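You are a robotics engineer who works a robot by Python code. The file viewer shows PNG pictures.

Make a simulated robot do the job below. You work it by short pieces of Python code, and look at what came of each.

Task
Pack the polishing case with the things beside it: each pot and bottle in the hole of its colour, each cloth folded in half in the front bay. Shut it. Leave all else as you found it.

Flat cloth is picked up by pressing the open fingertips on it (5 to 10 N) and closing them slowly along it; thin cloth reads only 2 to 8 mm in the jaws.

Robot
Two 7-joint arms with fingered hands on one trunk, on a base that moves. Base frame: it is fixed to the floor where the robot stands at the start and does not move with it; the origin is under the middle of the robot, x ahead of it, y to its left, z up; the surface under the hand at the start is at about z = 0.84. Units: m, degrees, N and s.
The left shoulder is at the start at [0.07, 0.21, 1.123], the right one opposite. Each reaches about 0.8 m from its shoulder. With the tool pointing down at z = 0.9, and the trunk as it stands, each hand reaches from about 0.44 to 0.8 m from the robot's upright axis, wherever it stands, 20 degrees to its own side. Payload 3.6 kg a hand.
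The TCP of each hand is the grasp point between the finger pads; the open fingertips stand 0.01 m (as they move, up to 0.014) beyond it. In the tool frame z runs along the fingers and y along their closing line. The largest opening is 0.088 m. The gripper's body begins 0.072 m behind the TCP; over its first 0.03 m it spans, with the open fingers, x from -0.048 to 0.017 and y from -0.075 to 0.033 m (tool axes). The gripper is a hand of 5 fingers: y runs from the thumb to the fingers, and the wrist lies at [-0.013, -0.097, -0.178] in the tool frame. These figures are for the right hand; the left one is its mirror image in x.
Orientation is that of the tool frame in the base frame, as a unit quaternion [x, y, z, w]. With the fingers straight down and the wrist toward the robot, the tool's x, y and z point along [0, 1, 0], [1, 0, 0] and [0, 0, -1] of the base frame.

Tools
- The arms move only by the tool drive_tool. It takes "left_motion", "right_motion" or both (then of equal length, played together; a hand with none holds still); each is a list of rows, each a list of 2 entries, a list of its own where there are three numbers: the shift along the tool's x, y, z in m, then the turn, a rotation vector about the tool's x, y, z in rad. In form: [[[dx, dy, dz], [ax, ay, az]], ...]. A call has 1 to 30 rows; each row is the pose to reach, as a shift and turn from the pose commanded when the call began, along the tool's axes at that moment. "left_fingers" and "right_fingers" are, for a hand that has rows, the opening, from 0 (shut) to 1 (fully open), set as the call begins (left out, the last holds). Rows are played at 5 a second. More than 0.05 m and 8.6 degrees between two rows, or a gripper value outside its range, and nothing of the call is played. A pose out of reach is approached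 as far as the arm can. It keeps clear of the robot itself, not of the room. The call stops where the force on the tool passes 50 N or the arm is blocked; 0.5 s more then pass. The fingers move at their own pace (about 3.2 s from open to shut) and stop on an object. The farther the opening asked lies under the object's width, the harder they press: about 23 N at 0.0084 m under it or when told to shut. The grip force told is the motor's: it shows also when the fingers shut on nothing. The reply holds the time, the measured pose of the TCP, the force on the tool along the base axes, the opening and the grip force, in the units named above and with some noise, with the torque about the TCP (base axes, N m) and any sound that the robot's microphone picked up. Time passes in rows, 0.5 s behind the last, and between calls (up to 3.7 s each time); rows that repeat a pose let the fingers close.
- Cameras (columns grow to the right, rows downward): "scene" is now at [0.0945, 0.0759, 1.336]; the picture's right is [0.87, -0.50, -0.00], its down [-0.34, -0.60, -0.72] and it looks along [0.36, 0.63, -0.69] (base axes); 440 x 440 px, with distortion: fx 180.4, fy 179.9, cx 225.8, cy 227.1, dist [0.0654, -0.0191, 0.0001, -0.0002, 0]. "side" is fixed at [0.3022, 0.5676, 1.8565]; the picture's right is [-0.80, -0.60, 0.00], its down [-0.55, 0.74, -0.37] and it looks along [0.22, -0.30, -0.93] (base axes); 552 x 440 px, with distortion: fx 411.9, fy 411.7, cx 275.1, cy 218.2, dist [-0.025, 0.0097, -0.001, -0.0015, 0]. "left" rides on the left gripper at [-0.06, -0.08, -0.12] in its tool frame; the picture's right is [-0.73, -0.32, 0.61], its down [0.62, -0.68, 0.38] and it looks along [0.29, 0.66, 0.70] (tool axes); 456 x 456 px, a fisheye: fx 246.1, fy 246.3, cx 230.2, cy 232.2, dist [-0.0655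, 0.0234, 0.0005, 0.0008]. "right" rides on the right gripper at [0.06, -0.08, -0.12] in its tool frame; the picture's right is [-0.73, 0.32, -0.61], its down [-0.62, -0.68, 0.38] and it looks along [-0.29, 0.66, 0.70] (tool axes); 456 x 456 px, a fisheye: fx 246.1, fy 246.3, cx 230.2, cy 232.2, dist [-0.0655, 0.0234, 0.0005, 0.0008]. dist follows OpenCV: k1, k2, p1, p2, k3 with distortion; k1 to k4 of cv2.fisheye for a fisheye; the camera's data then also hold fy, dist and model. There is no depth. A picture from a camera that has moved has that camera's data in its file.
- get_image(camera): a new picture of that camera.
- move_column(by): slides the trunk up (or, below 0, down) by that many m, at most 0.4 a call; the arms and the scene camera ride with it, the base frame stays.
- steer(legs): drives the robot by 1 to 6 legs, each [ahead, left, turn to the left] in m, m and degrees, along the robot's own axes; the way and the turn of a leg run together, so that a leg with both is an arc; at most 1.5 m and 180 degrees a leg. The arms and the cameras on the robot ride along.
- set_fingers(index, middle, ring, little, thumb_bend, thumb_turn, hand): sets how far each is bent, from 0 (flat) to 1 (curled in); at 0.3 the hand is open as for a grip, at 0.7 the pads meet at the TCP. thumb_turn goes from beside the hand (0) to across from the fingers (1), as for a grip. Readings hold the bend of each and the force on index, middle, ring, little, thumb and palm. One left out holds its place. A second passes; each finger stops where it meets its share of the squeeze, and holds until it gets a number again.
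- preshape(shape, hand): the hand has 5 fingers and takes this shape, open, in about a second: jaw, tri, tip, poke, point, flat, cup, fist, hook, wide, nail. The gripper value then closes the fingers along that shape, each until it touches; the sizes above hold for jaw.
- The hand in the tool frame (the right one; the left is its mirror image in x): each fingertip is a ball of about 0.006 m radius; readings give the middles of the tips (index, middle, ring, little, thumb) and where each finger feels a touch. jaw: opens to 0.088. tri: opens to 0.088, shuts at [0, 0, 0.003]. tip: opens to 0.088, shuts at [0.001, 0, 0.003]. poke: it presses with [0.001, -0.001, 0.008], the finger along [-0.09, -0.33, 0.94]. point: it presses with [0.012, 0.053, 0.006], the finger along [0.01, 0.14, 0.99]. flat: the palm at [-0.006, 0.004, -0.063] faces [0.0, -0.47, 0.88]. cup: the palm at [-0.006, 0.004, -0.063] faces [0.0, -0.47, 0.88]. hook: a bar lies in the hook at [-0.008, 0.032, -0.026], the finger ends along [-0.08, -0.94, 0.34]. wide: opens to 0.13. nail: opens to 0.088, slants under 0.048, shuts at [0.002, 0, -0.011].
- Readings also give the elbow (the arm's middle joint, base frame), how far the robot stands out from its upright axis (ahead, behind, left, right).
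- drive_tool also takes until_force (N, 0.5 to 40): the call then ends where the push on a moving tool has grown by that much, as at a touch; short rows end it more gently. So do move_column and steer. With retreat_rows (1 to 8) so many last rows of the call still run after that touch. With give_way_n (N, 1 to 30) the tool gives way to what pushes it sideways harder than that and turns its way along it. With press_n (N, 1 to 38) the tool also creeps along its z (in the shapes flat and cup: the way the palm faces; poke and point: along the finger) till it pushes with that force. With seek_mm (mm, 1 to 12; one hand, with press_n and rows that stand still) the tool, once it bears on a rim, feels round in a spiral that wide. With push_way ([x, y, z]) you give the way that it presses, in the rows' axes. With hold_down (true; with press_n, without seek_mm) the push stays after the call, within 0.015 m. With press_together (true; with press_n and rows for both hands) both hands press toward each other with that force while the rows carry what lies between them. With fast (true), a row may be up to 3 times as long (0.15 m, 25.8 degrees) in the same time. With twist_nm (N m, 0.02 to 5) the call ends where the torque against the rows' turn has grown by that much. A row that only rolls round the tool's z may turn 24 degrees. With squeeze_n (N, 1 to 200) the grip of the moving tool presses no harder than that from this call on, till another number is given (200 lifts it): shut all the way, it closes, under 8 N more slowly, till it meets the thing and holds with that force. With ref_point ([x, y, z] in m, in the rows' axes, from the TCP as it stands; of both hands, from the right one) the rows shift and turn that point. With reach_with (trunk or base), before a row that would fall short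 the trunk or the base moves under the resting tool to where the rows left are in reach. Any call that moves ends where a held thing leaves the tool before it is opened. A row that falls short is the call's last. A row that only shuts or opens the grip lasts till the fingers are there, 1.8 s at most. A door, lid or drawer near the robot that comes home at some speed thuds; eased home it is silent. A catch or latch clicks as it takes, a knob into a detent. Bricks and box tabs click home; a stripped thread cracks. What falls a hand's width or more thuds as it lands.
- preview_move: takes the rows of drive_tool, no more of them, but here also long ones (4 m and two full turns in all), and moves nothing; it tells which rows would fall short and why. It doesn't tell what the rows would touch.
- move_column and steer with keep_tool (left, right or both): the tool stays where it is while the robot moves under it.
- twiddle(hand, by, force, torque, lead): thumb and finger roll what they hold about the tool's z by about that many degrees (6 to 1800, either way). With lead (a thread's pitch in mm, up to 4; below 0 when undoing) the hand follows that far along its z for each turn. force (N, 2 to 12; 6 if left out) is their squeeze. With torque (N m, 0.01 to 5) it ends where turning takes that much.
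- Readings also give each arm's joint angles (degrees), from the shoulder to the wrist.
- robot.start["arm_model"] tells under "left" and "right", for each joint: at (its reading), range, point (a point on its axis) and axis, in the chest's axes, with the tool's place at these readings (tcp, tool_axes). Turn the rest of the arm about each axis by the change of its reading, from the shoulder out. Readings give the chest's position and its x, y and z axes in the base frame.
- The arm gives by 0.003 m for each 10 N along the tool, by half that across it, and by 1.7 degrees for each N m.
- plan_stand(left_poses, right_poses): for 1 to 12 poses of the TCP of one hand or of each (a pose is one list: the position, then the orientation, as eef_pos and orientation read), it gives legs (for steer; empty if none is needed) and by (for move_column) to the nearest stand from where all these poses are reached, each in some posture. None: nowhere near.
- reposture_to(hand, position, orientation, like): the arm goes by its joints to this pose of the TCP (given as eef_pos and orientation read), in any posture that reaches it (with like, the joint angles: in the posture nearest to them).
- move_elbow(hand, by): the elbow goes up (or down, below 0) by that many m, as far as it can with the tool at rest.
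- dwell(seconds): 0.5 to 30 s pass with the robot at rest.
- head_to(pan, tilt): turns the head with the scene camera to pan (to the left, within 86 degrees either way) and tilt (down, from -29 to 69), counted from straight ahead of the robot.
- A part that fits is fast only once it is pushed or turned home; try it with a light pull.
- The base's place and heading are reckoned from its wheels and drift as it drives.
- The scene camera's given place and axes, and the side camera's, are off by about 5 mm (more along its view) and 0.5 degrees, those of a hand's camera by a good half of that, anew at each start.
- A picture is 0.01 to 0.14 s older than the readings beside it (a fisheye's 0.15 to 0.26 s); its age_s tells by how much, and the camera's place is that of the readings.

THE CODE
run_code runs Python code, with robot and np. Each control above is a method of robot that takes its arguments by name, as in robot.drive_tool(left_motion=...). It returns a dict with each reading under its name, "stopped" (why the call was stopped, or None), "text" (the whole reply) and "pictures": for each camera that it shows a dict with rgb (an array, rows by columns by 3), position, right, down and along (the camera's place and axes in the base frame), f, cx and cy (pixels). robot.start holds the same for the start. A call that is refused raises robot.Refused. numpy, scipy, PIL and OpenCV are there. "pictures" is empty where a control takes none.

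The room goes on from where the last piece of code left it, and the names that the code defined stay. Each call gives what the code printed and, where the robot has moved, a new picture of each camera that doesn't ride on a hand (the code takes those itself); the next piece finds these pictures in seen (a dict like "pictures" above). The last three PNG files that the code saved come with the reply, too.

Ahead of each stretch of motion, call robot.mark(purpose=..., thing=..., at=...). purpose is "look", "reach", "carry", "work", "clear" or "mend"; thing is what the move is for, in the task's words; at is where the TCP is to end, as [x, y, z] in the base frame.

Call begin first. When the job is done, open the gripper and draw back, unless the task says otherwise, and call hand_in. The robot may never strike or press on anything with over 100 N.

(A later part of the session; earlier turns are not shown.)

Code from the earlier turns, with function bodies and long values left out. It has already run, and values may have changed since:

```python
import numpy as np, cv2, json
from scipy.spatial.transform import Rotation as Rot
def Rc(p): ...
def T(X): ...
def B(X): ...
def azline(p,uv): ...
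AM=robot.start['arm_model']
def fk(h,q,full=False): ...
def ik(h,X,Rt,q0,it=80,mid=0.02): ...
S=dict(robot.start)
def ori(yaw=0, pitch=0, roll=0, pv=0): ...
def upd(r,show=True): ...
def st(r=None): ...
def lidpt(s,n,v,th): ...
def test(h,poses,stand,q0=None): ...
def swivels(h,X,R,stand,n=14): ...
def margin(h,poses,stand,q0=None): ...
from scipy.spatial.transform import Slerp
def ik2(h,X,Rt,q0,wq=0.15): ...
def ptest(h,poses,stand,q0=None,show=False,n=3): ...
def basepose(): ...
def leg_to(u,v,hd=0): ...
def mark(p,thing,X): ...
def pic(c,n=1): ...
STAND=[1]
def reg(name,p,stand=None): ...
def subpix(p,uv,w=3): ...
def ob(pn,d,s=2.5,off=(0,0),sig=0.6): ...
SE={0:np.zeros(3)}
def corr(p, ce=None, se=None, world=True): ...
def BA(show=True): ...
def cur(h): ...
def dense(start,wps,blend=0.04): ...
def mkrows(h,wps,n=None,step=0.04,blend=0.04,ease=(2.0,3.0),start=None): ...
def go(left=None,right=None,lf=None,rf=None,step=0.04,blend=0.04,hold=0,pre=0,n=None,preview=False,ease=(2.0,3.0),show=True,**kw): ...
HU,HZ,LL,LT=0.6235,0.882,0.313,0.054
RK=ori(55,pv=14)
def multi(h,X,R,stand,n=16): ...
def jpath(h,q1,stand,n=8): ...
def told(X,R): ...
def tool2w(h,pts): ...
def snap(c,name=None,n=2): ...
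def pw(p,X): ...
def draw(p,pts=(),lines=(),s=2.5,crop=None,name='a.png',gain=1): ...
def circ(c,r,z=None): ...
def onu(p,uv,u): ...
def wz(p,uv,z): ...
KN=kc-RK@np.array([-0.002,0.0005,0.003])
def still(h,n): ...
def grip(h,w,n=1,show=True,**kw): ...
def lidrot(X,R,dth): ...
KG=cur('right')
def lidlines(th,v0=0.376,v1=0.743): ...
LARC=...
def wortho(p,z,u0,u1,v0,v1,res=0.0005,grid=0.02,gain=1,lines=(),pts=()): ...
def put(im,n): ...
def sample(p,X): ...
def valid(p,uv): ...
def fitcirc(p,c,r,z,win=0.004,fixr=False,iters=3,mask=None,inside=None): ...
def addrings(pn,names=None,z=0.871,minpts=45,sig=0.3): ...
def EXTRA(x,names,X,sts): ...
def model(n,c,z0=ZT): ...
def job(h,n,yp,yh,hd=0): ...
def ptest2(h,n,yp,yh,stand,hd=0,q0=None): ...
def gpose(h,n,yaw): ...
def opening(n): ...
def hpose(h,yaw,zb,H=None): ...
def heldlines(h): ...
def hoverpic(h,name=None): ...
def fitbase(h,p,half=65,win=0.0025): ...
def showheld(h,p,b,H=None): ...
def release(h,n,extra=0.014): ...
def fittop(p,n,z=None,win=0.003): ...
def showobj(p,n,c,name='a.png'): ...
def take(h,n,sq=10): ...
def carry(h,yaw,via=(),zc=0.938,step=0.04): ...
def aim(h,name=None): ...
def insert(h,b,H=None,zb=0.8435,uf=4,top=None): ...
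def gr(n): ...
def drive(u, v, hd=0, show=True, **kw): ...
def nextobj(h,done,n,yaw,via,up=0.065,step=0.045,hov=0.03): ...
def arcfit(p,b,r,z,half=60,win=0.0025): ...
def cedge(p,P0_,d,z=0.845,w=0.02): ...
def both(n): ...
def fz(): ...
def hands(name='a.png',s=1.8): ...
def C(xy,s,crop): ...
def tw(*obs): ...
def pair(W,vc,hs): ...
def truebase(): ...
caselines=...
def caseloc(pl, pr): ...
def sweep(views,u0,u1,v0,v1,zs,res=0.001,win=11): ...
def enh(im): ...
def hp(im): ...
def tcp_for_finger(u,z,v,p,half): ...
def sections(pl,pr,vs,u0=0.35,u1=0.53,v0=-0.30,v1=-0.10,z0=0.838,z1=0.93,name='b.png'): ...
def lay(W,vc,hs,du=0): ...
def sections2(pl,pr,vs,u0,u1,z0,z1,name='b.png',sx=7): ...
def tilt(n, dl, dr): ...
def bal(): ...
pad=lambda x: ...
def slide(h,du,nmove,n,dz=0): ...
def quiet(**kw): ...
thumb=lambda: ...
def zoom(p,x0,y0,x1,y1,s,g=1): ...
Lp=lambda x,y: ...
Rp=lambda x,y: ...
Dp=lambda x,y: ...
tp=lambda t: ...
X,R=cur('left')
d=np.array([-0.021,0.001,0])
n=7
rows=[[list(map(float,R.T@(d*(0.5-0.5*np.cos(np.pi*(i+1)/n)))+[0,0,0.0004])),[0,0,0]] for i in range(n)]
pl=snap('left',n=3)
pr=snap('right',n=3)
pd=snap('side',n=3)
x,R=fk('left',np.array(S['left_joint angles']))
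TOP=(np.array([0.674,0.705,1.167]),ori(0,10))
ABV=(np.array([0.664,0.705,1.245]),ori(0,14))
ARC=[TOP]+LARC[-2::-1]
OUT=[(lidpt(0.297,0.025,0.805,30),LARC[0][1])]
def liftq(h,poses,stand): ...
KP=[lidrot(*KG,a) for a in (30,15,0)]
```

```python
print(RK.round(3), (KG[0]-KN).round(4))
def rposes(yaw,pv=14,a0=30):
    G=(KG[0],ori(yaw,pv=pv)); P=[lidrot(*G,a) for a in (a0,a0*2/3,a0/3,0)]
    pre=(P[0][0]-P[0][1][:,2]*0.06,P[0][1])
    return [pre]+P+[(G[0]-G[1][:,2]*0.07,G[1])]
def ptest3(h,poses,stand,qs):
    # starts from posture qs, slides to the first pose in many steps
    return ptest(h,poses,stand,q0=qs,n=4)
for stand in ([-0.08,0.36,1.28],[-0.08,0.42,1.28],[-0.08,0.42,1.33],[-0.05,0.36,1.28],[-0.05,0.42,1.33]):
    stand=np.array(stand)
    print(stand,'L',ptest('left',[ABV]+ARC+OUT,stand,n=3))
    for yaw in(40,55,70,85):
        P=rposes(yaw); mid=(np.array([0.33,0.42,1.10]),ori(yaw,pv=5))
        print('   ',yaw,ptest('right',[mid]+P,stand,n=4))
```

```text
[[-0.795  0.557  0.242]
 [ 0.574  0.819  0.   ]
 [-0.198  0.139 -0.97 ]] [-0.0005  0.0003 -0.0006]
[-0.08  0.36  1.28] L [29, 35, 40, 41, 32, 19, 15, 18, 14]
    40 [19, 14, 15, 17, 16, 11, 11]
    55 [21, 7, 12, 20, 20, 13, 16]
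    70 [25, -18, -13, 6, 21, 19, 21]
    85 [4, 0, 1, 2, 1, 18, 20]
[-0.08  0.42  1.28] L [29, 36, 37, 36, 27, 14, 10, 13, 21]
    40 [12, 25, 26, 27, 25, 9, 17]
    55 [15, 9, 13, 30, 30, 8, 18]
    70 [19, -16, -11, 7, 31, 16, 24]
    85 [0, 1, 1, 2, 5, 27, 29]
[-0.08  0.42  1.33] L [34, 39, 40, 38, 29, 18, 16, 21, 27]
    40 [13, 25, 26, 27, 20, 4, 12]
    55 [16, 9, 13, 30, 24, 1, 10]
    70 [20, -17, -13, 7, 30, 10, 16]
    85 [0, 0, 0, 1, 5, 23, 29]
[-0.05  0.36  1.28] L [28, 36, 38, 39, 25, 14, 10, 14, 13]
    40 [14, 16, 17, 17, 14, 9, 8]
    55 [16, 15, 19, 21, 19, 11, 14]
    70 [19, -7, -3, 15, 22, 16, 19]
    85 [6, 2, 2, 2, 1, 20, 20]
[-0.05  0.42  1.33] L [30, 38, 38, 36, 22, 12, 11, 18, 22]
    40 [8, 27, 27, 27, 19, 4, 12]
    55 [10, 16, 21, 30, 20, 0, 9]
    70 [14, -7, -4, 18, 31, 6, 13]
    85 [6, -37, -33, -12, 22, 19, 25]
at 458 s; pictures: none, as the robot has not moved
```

```python
XL,RLc=cur('left'); XR,RRc=cur('right')
wl=[(XL+[0,0,0.04],RLc),(np.array([0.405,0.685,0.99]),ori(0,3))]
wr=[(XR+[0.001,0,0.04],RRc),(np.array([0.335,0.48,1.00]),ori(68,10))]
print(quiet(left=wl,right=wr,step=0.03,blend=0.02))
mark('clear','cloths',wl[-1][0])
r=go(left=wl,right=wr,step=0.03,blend=0.02)
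pl,pr=hands('a.png')
put(np.hstack([wortho(pl,0.86,0.30,0.52,0.38,0.76,res=0.0004),wortho(pr,0.86,0.30,0.52,0.38,0.76,res=0.0004)]),'b.png')
```

```text
every row is in reach
t 459.8 stopped: None
  left [0.405  0.6853 0.9885] z [ 0.05  0.   -1.  ] y [1.   0.   0.05] F [ 0.2  0.1 -0.7] w 0.0153 g 0.0 q [  89   36 -108   92   47  -55   76]
  right [0.3346 0.4796 0.9988] z [ 0.07  0.17 -0.98] y [0.37 0.91 0.18] F [ 1.  -0.4  0.7] w 0.0345 g 0.0 q [ 112   25 -147   93 -154  -16 -106]
  >> left joints allow a turn about the tool's z of: [30.0, -90.0] | right joints allow a turn about the tool's z of: [180.0, -20.0]
at 460 s; pictures: scene, side, a.png, b.png
```

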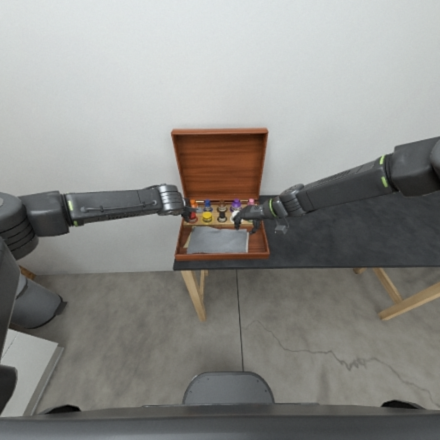

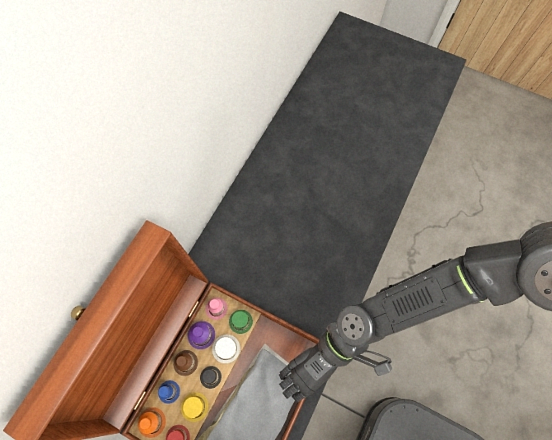

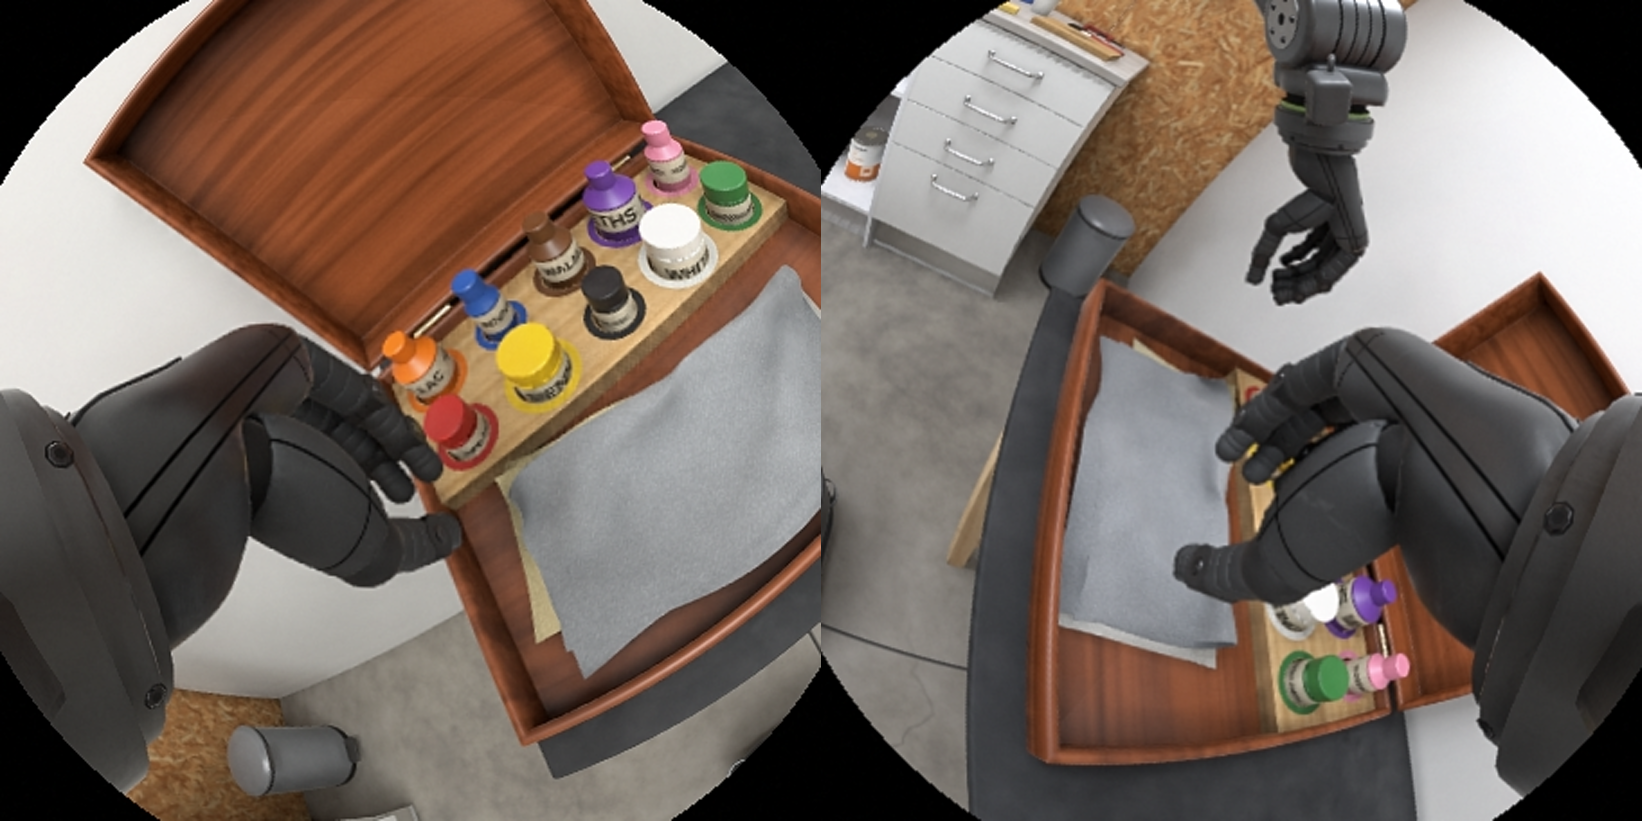

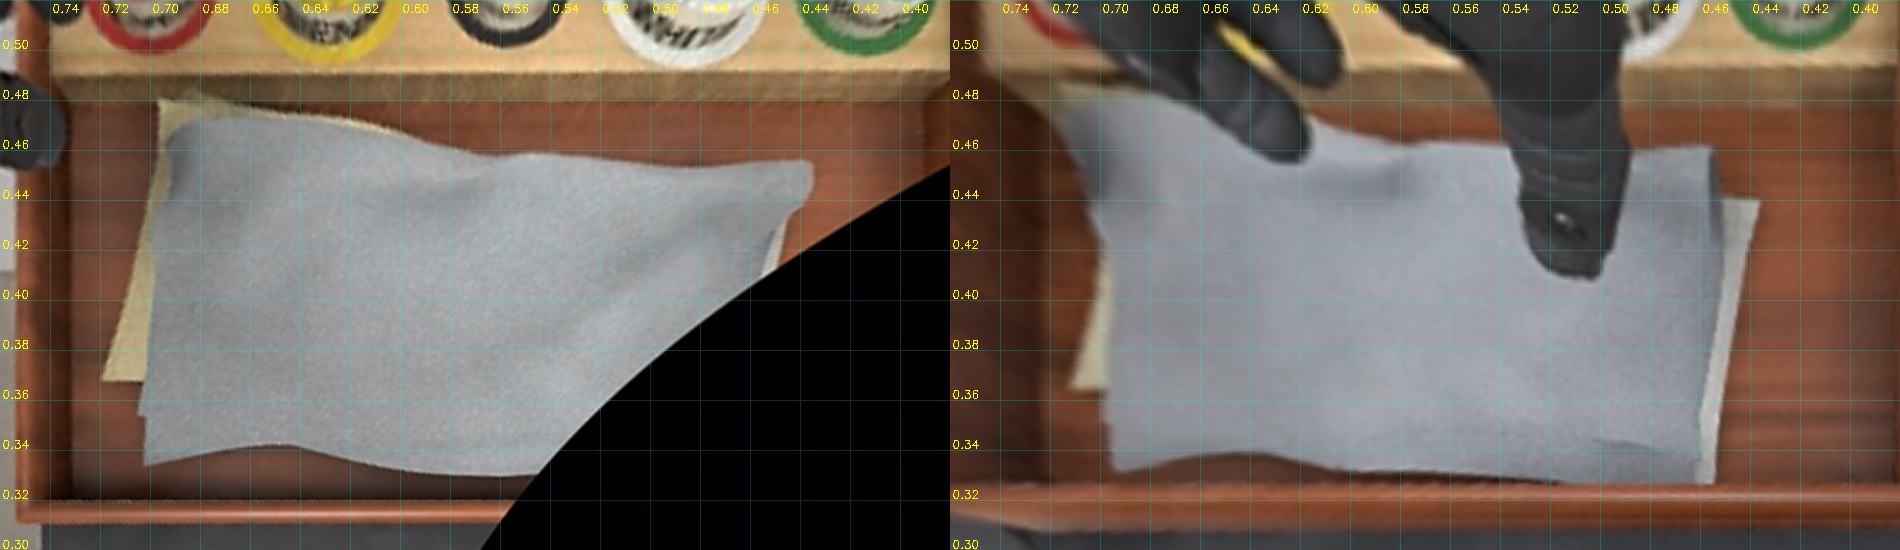

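```python
wl=[(np.array([0.50,0.705,1.24]),ori(0,16))]
wr=[(np.array([0.30,0.43,1.14]),ori(50,0,pv=-4))]
print(quiet(left=wl,right=wr))
mark('reach','lid of the case',wl[-1][0])
r=go(left=wl,right=wr,lf=1.0,rf=0.55)
r=drive(-0.07,0.39,0,keep_tool='both')
print(truebase(),S['chest position'])
pl,pr=snap('left'),snap('right')
L=caselines()+lidlines(95)
put(np.hstack([draw(pl,lines=L,s=2,name=None),draw(pr,lines=L,s=2,name=None)]),'a.png')
```

```text
right hand would fall short: row 3, 4, 5, 6, 7, 8, 9, 10 (row 3: joint 3, 5 at its end (1 is at the shoulder); short by 0.019 m and 3.0 degrees; another posture of the arm reaches the last pose; with reach_with the robot looks for
t 461.0 stopped: None
  left [0.4305 0.6904 1.0556] z [ 0.11 -0.   -0.99] y [0.99 0.   0.11] F [ 0.5  0.2 -0.4] w 0.0879 g 0.1 q [  96   37 -106   91   52  -56   72]
  right [0.3298 0.4736 1.0186] z [ 0.06  0.14 -0.99] y [0.41 0.9  0.16] F [1.5 0.1 0.6] w 0.0483 g 0.1 q [ 116   26 -146   96 -164  -14  -93]
  >> right hand out of reach, approached as far as the arm can: row 3 (row 3: joint 3, 5 at its end (1 is at the shoulder); short by 0.019 m and 3.0 degrees) | left joints allow a turn about the tool's z of: [100.0, -80.0] | right joints allow a turn about the tool's z of: [180.0, 0.0]
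t 466.2 stopped: None
  left [0.4277 0.6919 1.0556] z [ 0.11 -0.   -0.99] y [ 0.99 -0.    0.11] F [ 0.8  0.5 -0.2] w 0.0879 g 0.1 q [ 100   77 -110  124   47  -54   64]
  right [0.3264 0.4749 1.0189] z [ 0.06  0.14 -0.99] y [0.41 0.9  0.15] F [ 1.4 -0.5  1.3] w 0.0483 g 0.1 q [ 113   14 -131  120 -157   23  -87]
[-0.0628  0.3941 -0.1   ]
[-0.0753  0.3976 -0.0306] [-0.1197, 0.3788, 1.2675]
at 466 s; pictures: scene, side, a.png
```

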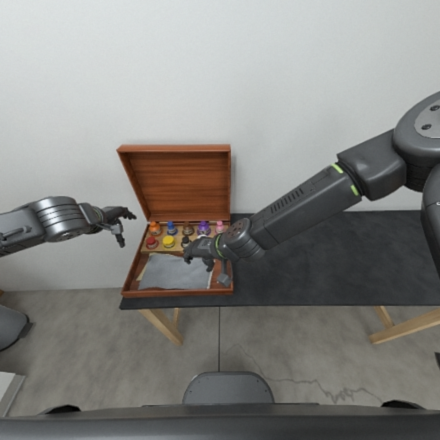

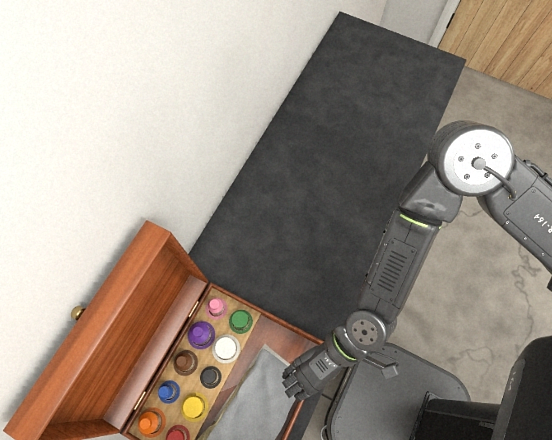

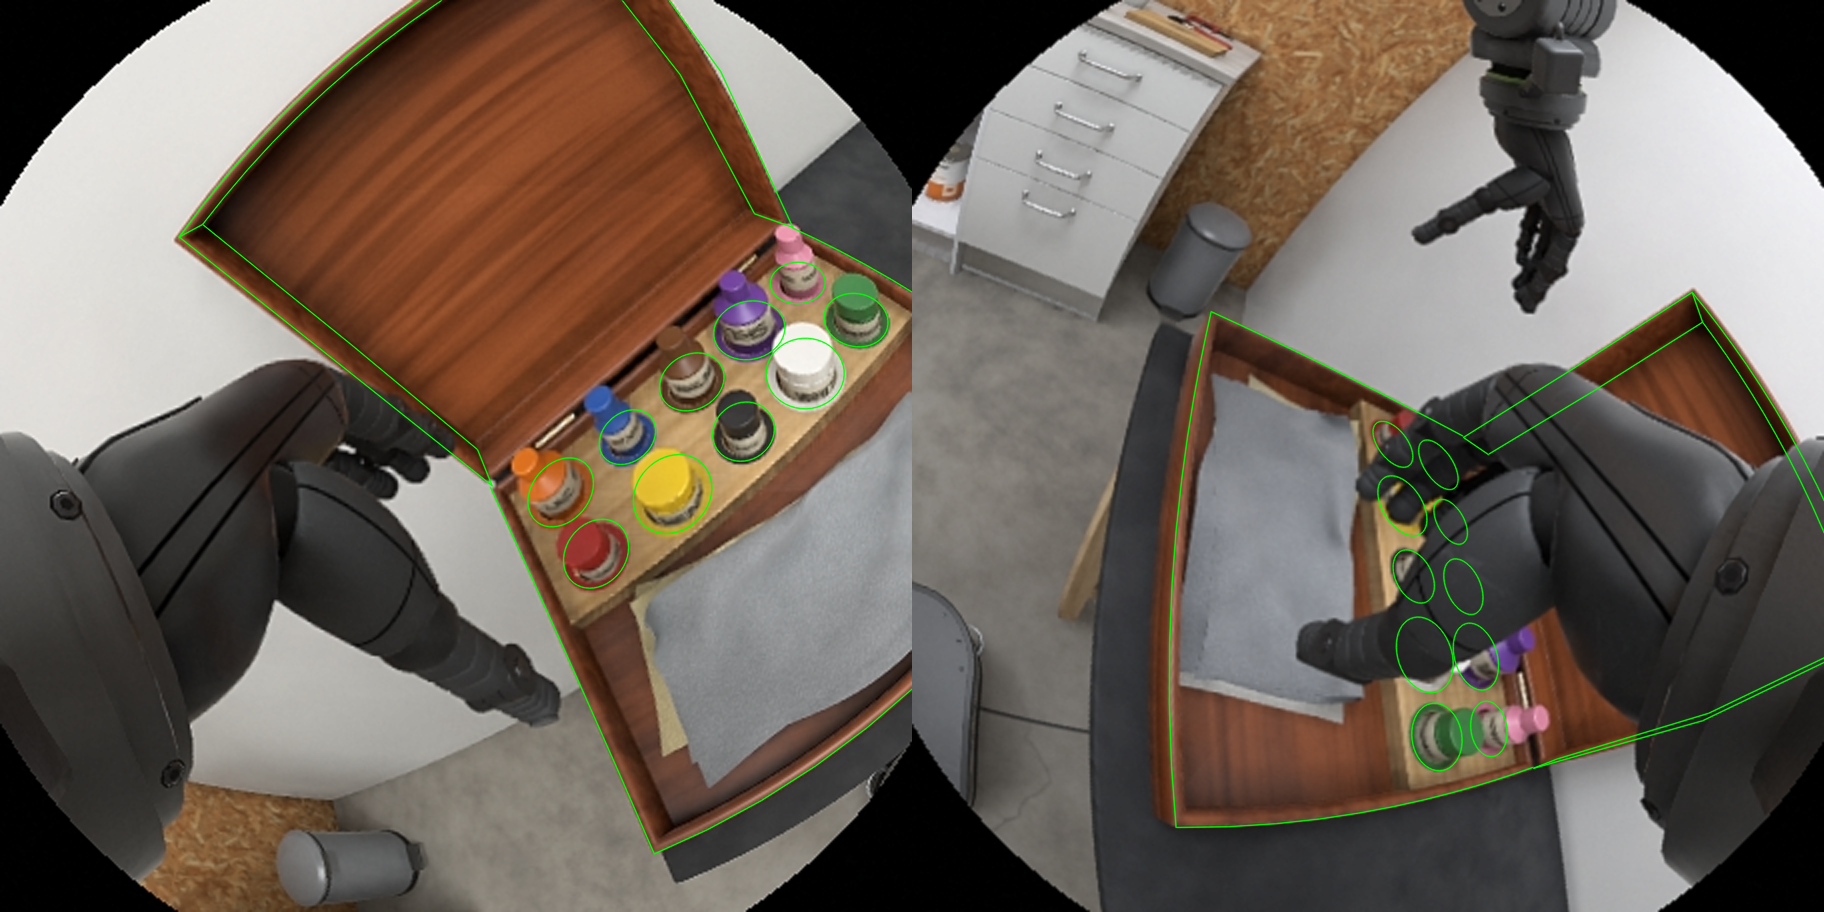

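```python
d=caseloc(pl,pr); SE[STAND[0]][:2]-=B([d[0],d[1],0])[:2]
pl,pr=snap('left'),snap('right'); d=caseloc(pl,pr)
stand=cur('left')[0]-fk('left',np.array(S['left_joint angles']))[0]; print(stand)
print('L arc',quiet(left=[(np.array([0.56,0.705,1.235]),ori(0,16)),ABV]+ARC+OUT,step=0.045,blend=0.01,n=30))
print(ptest('left',[(np.array([0.56,0.705,1.235]),ori(0,16)),ABV]+ARC+OUT,stand,show=True))
for yaw in(40,50,60):
    for W in ([0.30,0.43,1.14],[0.27,0.40,1.10],[0.36,0.30,1.12]):
        P=rposes(yaw)
        print(yaw,W,quiet(right=[(np.array(W),ori(yaw,pv=-4))]+P,step=0.045,blend=0.005,n=30))
```

```text
rings 11 [-2.1  0.8] [0.3 0.3]
rings 11 [-0.1  0. ] [0.4 0.3]
[-0.0679  0.3957  1.2639]
L arc every row is in reach
left [0.56  0.705 1.235] 28 [ 119   59 -109   95   71  -53   44] elbow [0.16 0.85 1.34]
left [0.664 0.705 1.245] 32 [ 111   39 -106   57   88  -49   22] elbow [0.24 0.77 1.35]
left [0.674 0.705 1.167] 36 [ 103   36 -106   52   88  -45   21] elbow [0.26 0.76 1.32]
left [0.631 0.705 1.172] 37 [ 106   49 -105   76   72  -44   38] elbow [0.22 0.82 1.32]
left [0.576 0.705 1.17 ] 36 [ 104   62 -103   98   52  -45   55] elbow [0.17 0.86 1.3 ]
left [0.513 0.705 1.154] 26 [  97   75 -100  118   28  -45   72] elbow [0.11 0.89 1.27]
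left [0.459 0.705 1.126] 13 [ 85  85 -99 131  -1 -46  92] elbow [0.05 0.91 1.26]
left [0.419 0.705 1.095] 8 [  71   89 -100  136  -33  -52  112] elbow [0.03 0.91 1.25]
left [0.385 0.705 1.057] 11 [ 47  87 -94 133 -60 -65 127] elbow [0.03 0.91 1.23]
left [0.379 0.805 1.052] 22 [  57   97 -104  122  -74  -55  150] elbow [-0.01  0.91  1.27]
[28, 32, 36, 37, 36, 26, 13, 8, 11, 22]
40 [0.3, 0.43, 1.14] every row is in reach
40 [0.27, 0.4, 1.1] every row is in reach
40 [0.36, 0.3, 1.12] every row is in reach
50 [0.3, 0.43, 1.14] every row is in reach
50 [0.27, 0.4, 1.1] every row is in reach
50 [0.36, 0.3, 1.12] every row is in reach
60 [0.3, 0.43, 1.14] every row is in reach
60 [0.27, 0.4, 1.1] every row is in reach
60 [0.36, 0.3, 1.12] every row is in reach
at 466 s; pictures: scene, side
```

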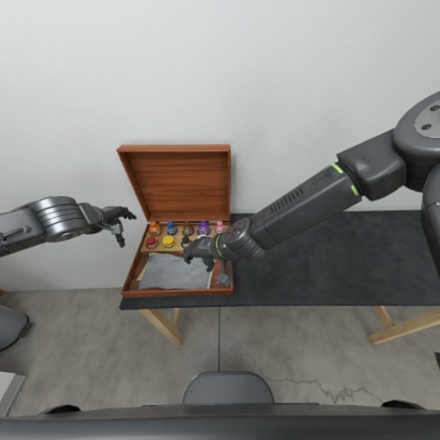

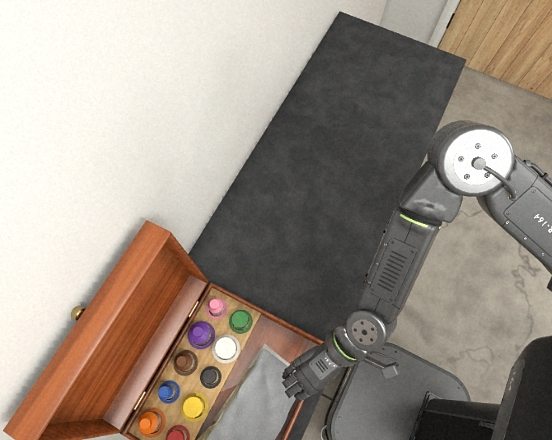

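```python
def safe(**kw):
    t=quiet(**{k:v for k,v in kw.items() if k in('left','right','step','blend','n','ease')})
    if not t.startswith('every row'): raise RuntimeError(t)
    return go(**kw)
ABV=(np.array([0.668,0.705,1.222]),ori(0,15))
wl=[(np.array([0.55,0.705,1.245]),ori(0,17)),(np.array([0.645,0.705,1.245]),ori(0,15)),ABV]
wr=[(np.array([0.30,0.43,1.14]),ori(50,pv=-4))]
mark('reach','lid of the case',ABV[0])
r=safe(left=wl,right=wr,lf=0.74,step=0.04,blend=0.04)
print(S['left_fingertips'])
pl,pr,pd,ps=snap('left'),snap('right'),snap('side'),snap('scene')
L=caselines()+lidlines(95)
put(np.hstack([draw(pl,lines=L,s=2,name=None),draw(pr,lines=L,s=2,name=None)]),'a.png')
put(draw(pd,lines=lidlines(95),s=4,crop=(0,200,260,440),name=None),'b.png')
```

```text
t 470.0 stopped: None
  left [0.6679 0.7038 1.2219] z [ 0.26 -0.   -0.97] y [ 0.97 -0.    0.26] F [0.1 0.2 0.6] w 0.0663 g 0.0 q [105  41 -98  60  79 -49  25]
  right [0.2997 0.4287 1.1399] z [-0.07 -0.   -1.  ] y [ 0.64  0.77 -0.05] F [ 0.8 -0.3  0.9] w 0.0486 g 0.0 q [ 143   16 -130  129  -92   22 -116]
  >> left joints allow a turn about the tool's z of: [40.0, -70.0] | right joints allow a turn about the tool's z of: [100.0, 0.0]
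[[-0.0044, 0.0394, 0.0032], [0.0082, 0.0391, 0.0033], [0.0229, 0.0393, -0.0004], [0.0365, 0.0408, -0.0121], [0.0, -0.0395, 0.0029]]
at 470 s; pictures: scene, side, a.png, b.png
```

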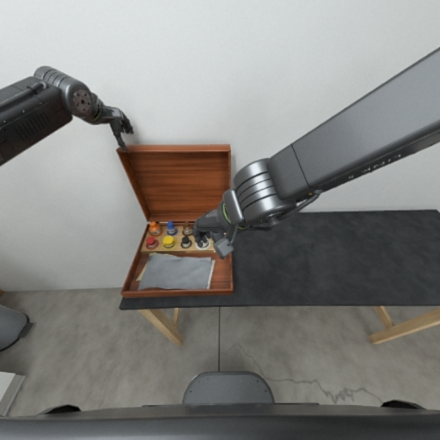

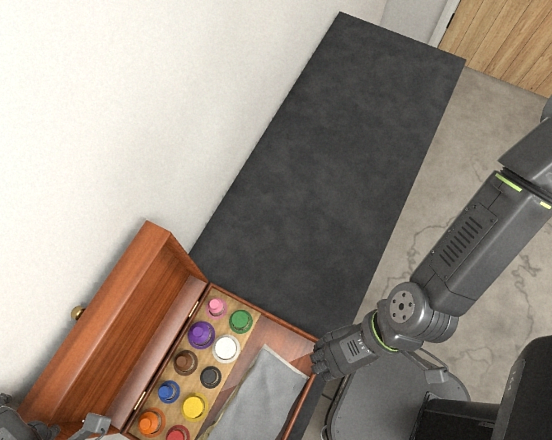

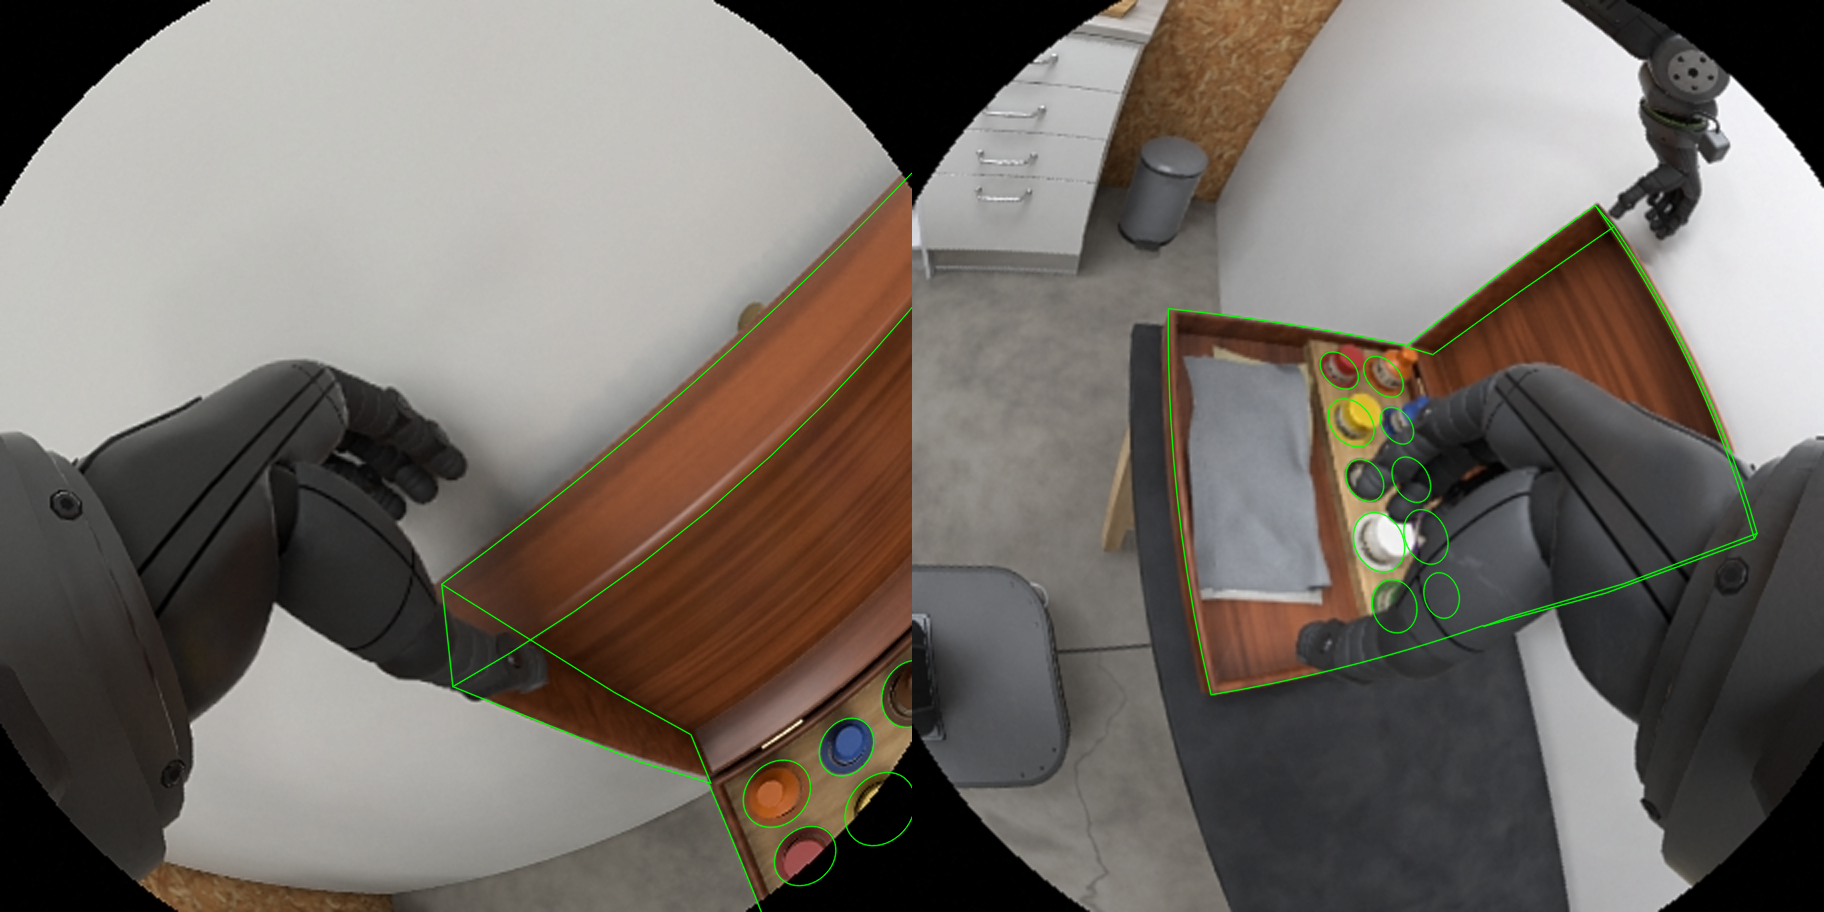

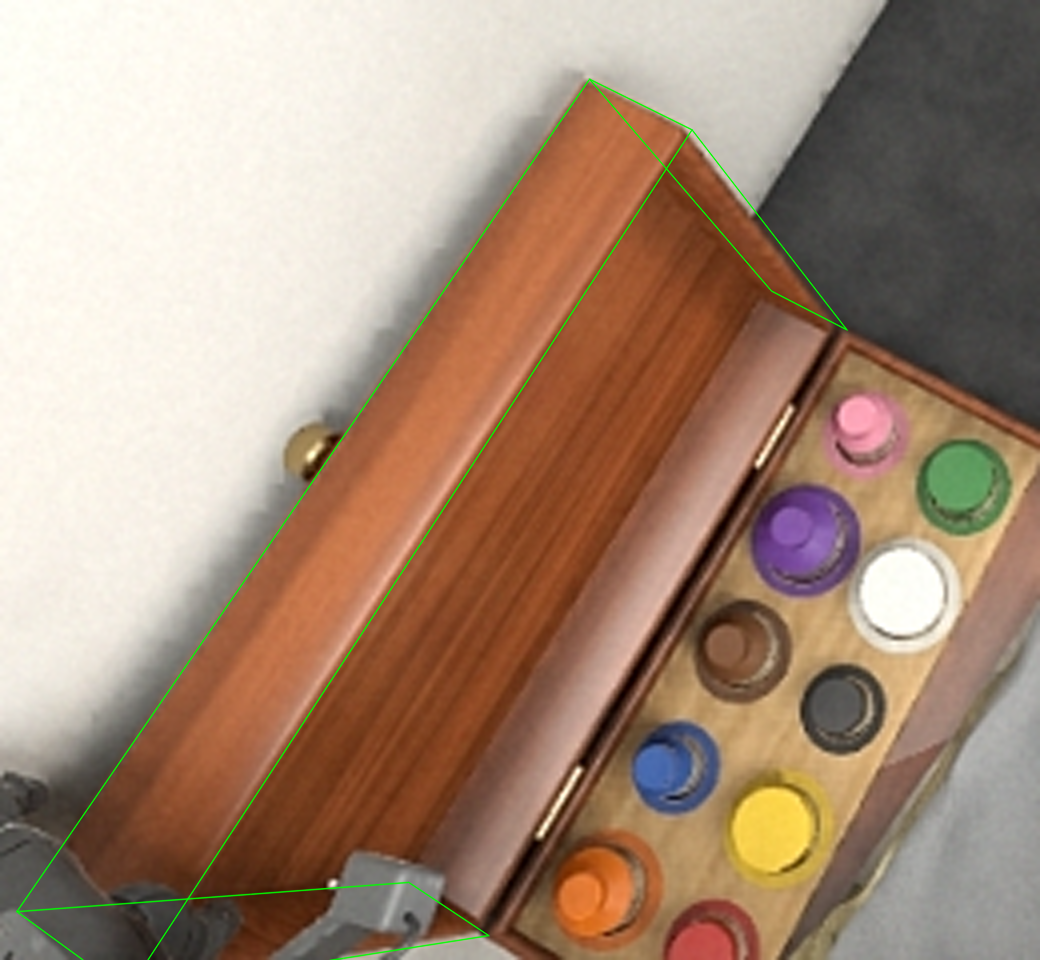

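```python
X,R=cur('left'); lt=[X+R@np.array(t) for t in S['left_fingertips']]; print(np.round(lt,4))
print(lidpt(LL,0,0.7,95),lidpt(LL,LT,0.7,95))
put(np.hstack([wortho(pl,1.191,0.62,0.74,0.58,0.76,res=0.0002,grid=0.01,pts=lt),wortho(pd,1.191,0.62,0.74,0.58,0.76,res=0.0002,grid=0.01,pts=lt)]),'a.png')
print(T(corr(pl)['position']),T(corr(pd)['position']))
```

```text
[[0.7068 0.6994 1.2291]
 [0.7066 0.712  1.2289]
 [0.7058 0.7267 1.2325]
 [0.7043 0.7403 1.2441]
 [0.6305 0.7039 1.2088]]
[0.6508 0.7    1.1938] [0.7046 0.7    1.1891]
[0.5633 0.6465 1.3164] [0.3898 0.5118 1.8512]
at 470 s; pictures: a.png
```

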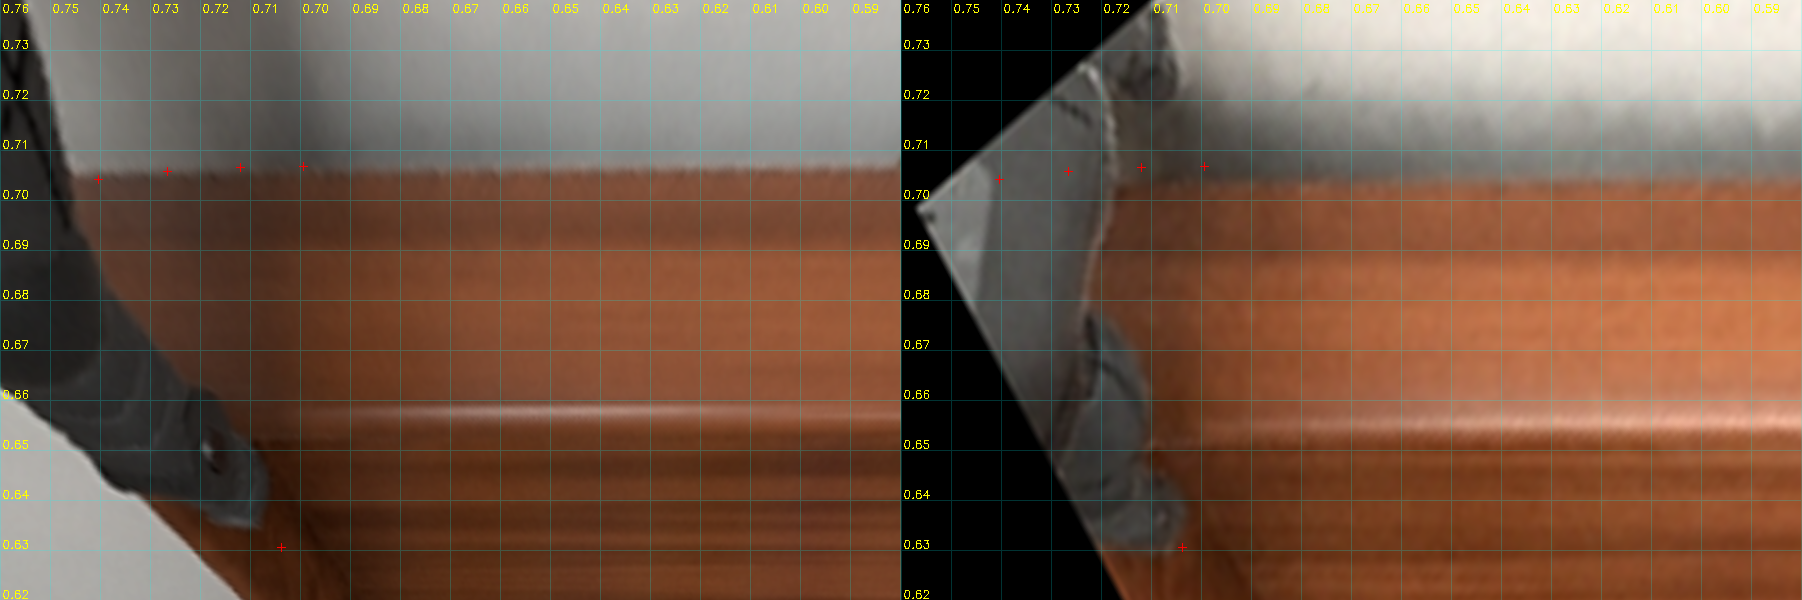

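```python
TOP=(np.array([0.6755,0.705,1.168]),ori(0,15))
mark('reach','lid of the case',TOP[0])
r=safe(left=[(np.array([0.6755,0.705,1.205]),ori(0,15)),TOP],step=0.012,blend=0.008,until_force=3)
print(S['left_finger forces'])
pl,pr=snap('left'),snap('right')
put(np.hstack([draw(pl,lines=lidlines(95),s=2,name=None),draw(pr,s=6,crop=(300,30,452,182),name=None)]),'a.png')
```

```text
t 472.8 stopped: None
  left [0.6751 0.7057 1.1686] z [ 0.26 -0.   -0.97] y [0.97 0.   0.26] F [ 0.7 -0.3  0.4] w 0.0663 g 0.0 q [ 99  41 -98  60  75 -43  28]
  right [0.3002 0.4291 1.1396] z [-0.07 -0.   -1.  ] y [ 0.64  0.77 -0.05] F [ 0.5 -0.3  1. ] w 0.0486 g 0.1 q [ 143   16 -130  129  -92   22 -116]
  >> left joints allow a turn about the tool's z of: [40.0, -70.0]
[0.0, 0.0, 0.1, 0.1, 0.0, 0.0]
at 473 s; pictures: scene, side, a.png
```

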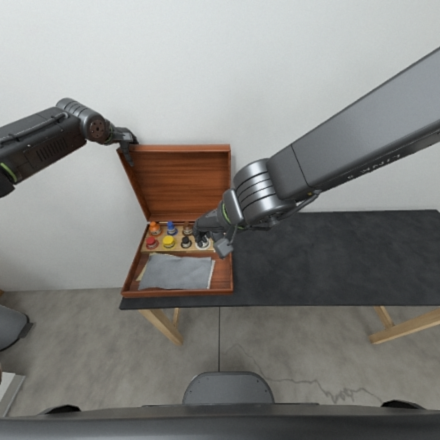

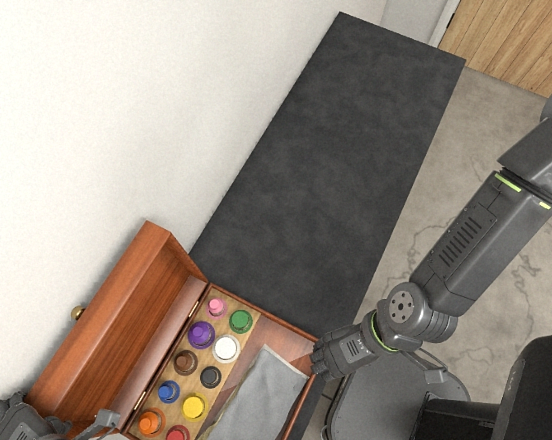

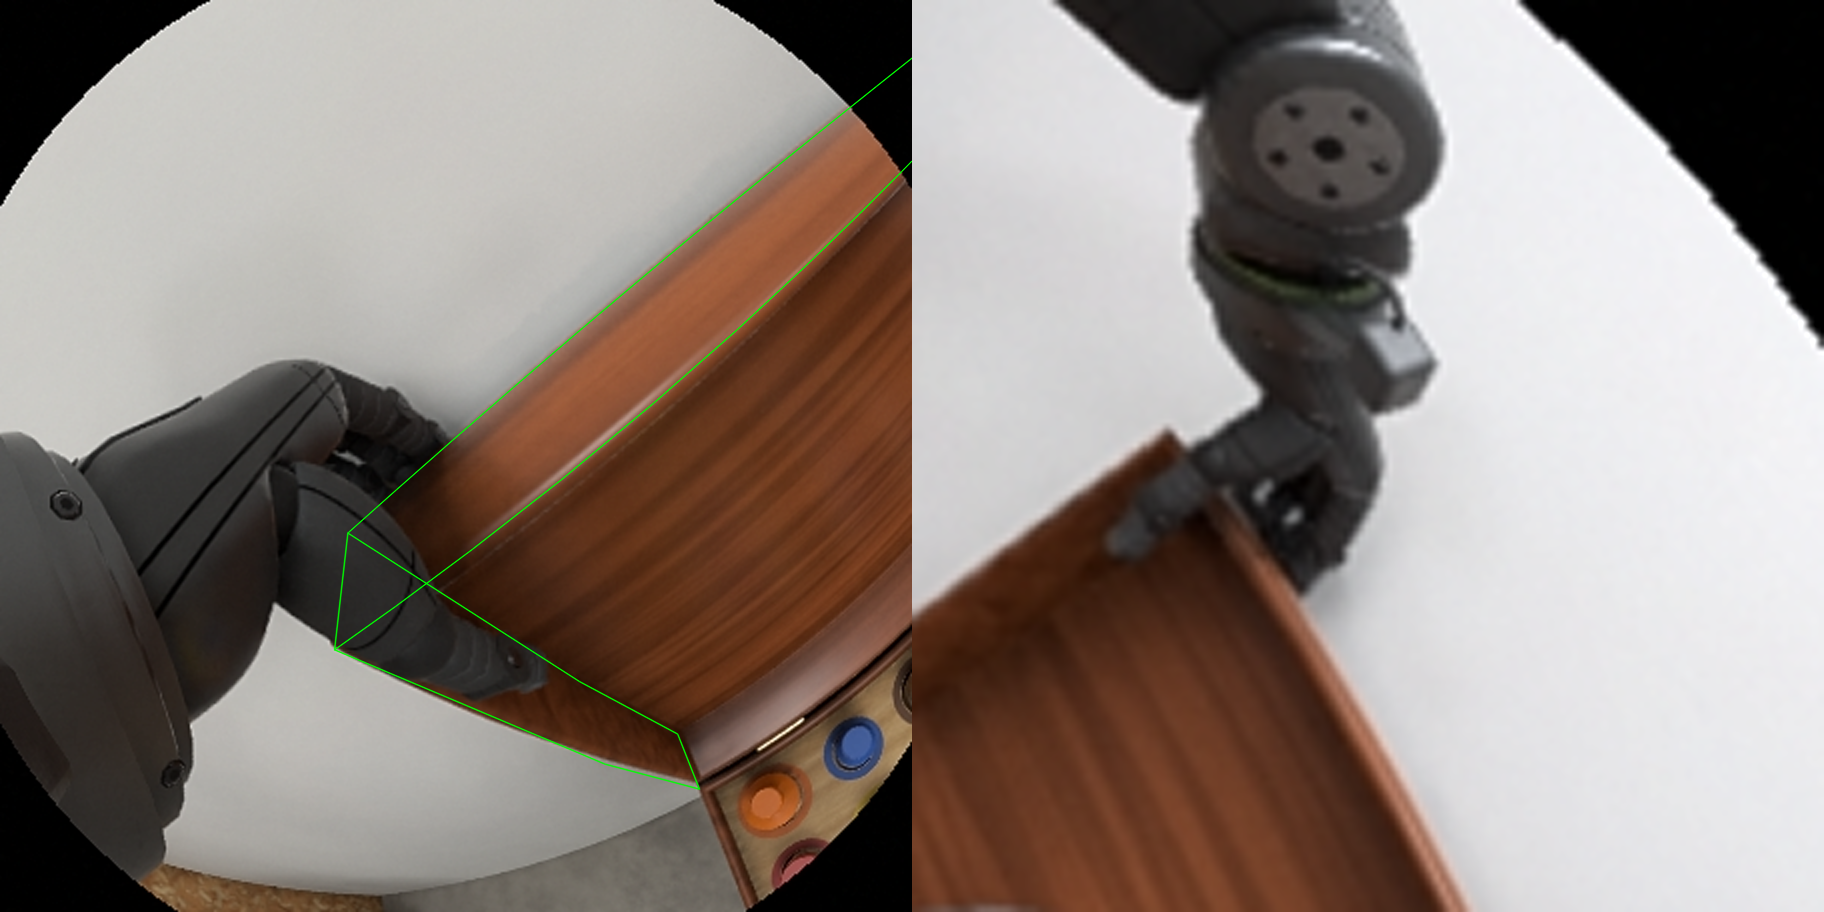

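```python
W=[(LARC[5][0],ori(0,17))]+LARC[-3::-1]
mark('work','lid of the case',W[-1][0])
r=safe(left=W,lf=0.72,step=0.022,blend=0.03,ease=(3.0,3.0))
print(S['left_finger forces'])
pl,pr,pd=snap('left'),snap('right'),snap('side')
L=lidlines(30)
put(np.hstack([draw(pl,lines=L,s=2,name=None),draw(pr,lines=L,s=2,name=None)]),'a.png')
put(draw(pd,lines=L,pts=[lidrot(KN,RK,30)[0]],s=4,crop=(100,200,360,440),name=None),'b.png')
```

```text
t 477.0 stopped: None
  left [0.384  0.7045 1.0564] z [ 0.85  0.   -0.53] y [ 0.53 -0.    0.85] F [-1.4  0.2  0.4] w 0.0651 g 0.1 q [  66   86 -114  133  -60  -67  127]
  right [0.2997 0.4293 1.1396] z [-0.07 -0.   -1.  ] y [ 0.64  0.77 -0.05] F [0.6 0.  1. ] w 0.0486 g 0.0 q [ 143   16 -130  129  -92   22 -116]
  >> left joints allow a turn about the tool's z of: [70.0, -20.0]
[0.1, 0.1, 0.0, 0.1, 2.8, 0.0]
at 477 s; pictures: scene, side, a.png, b.png
```

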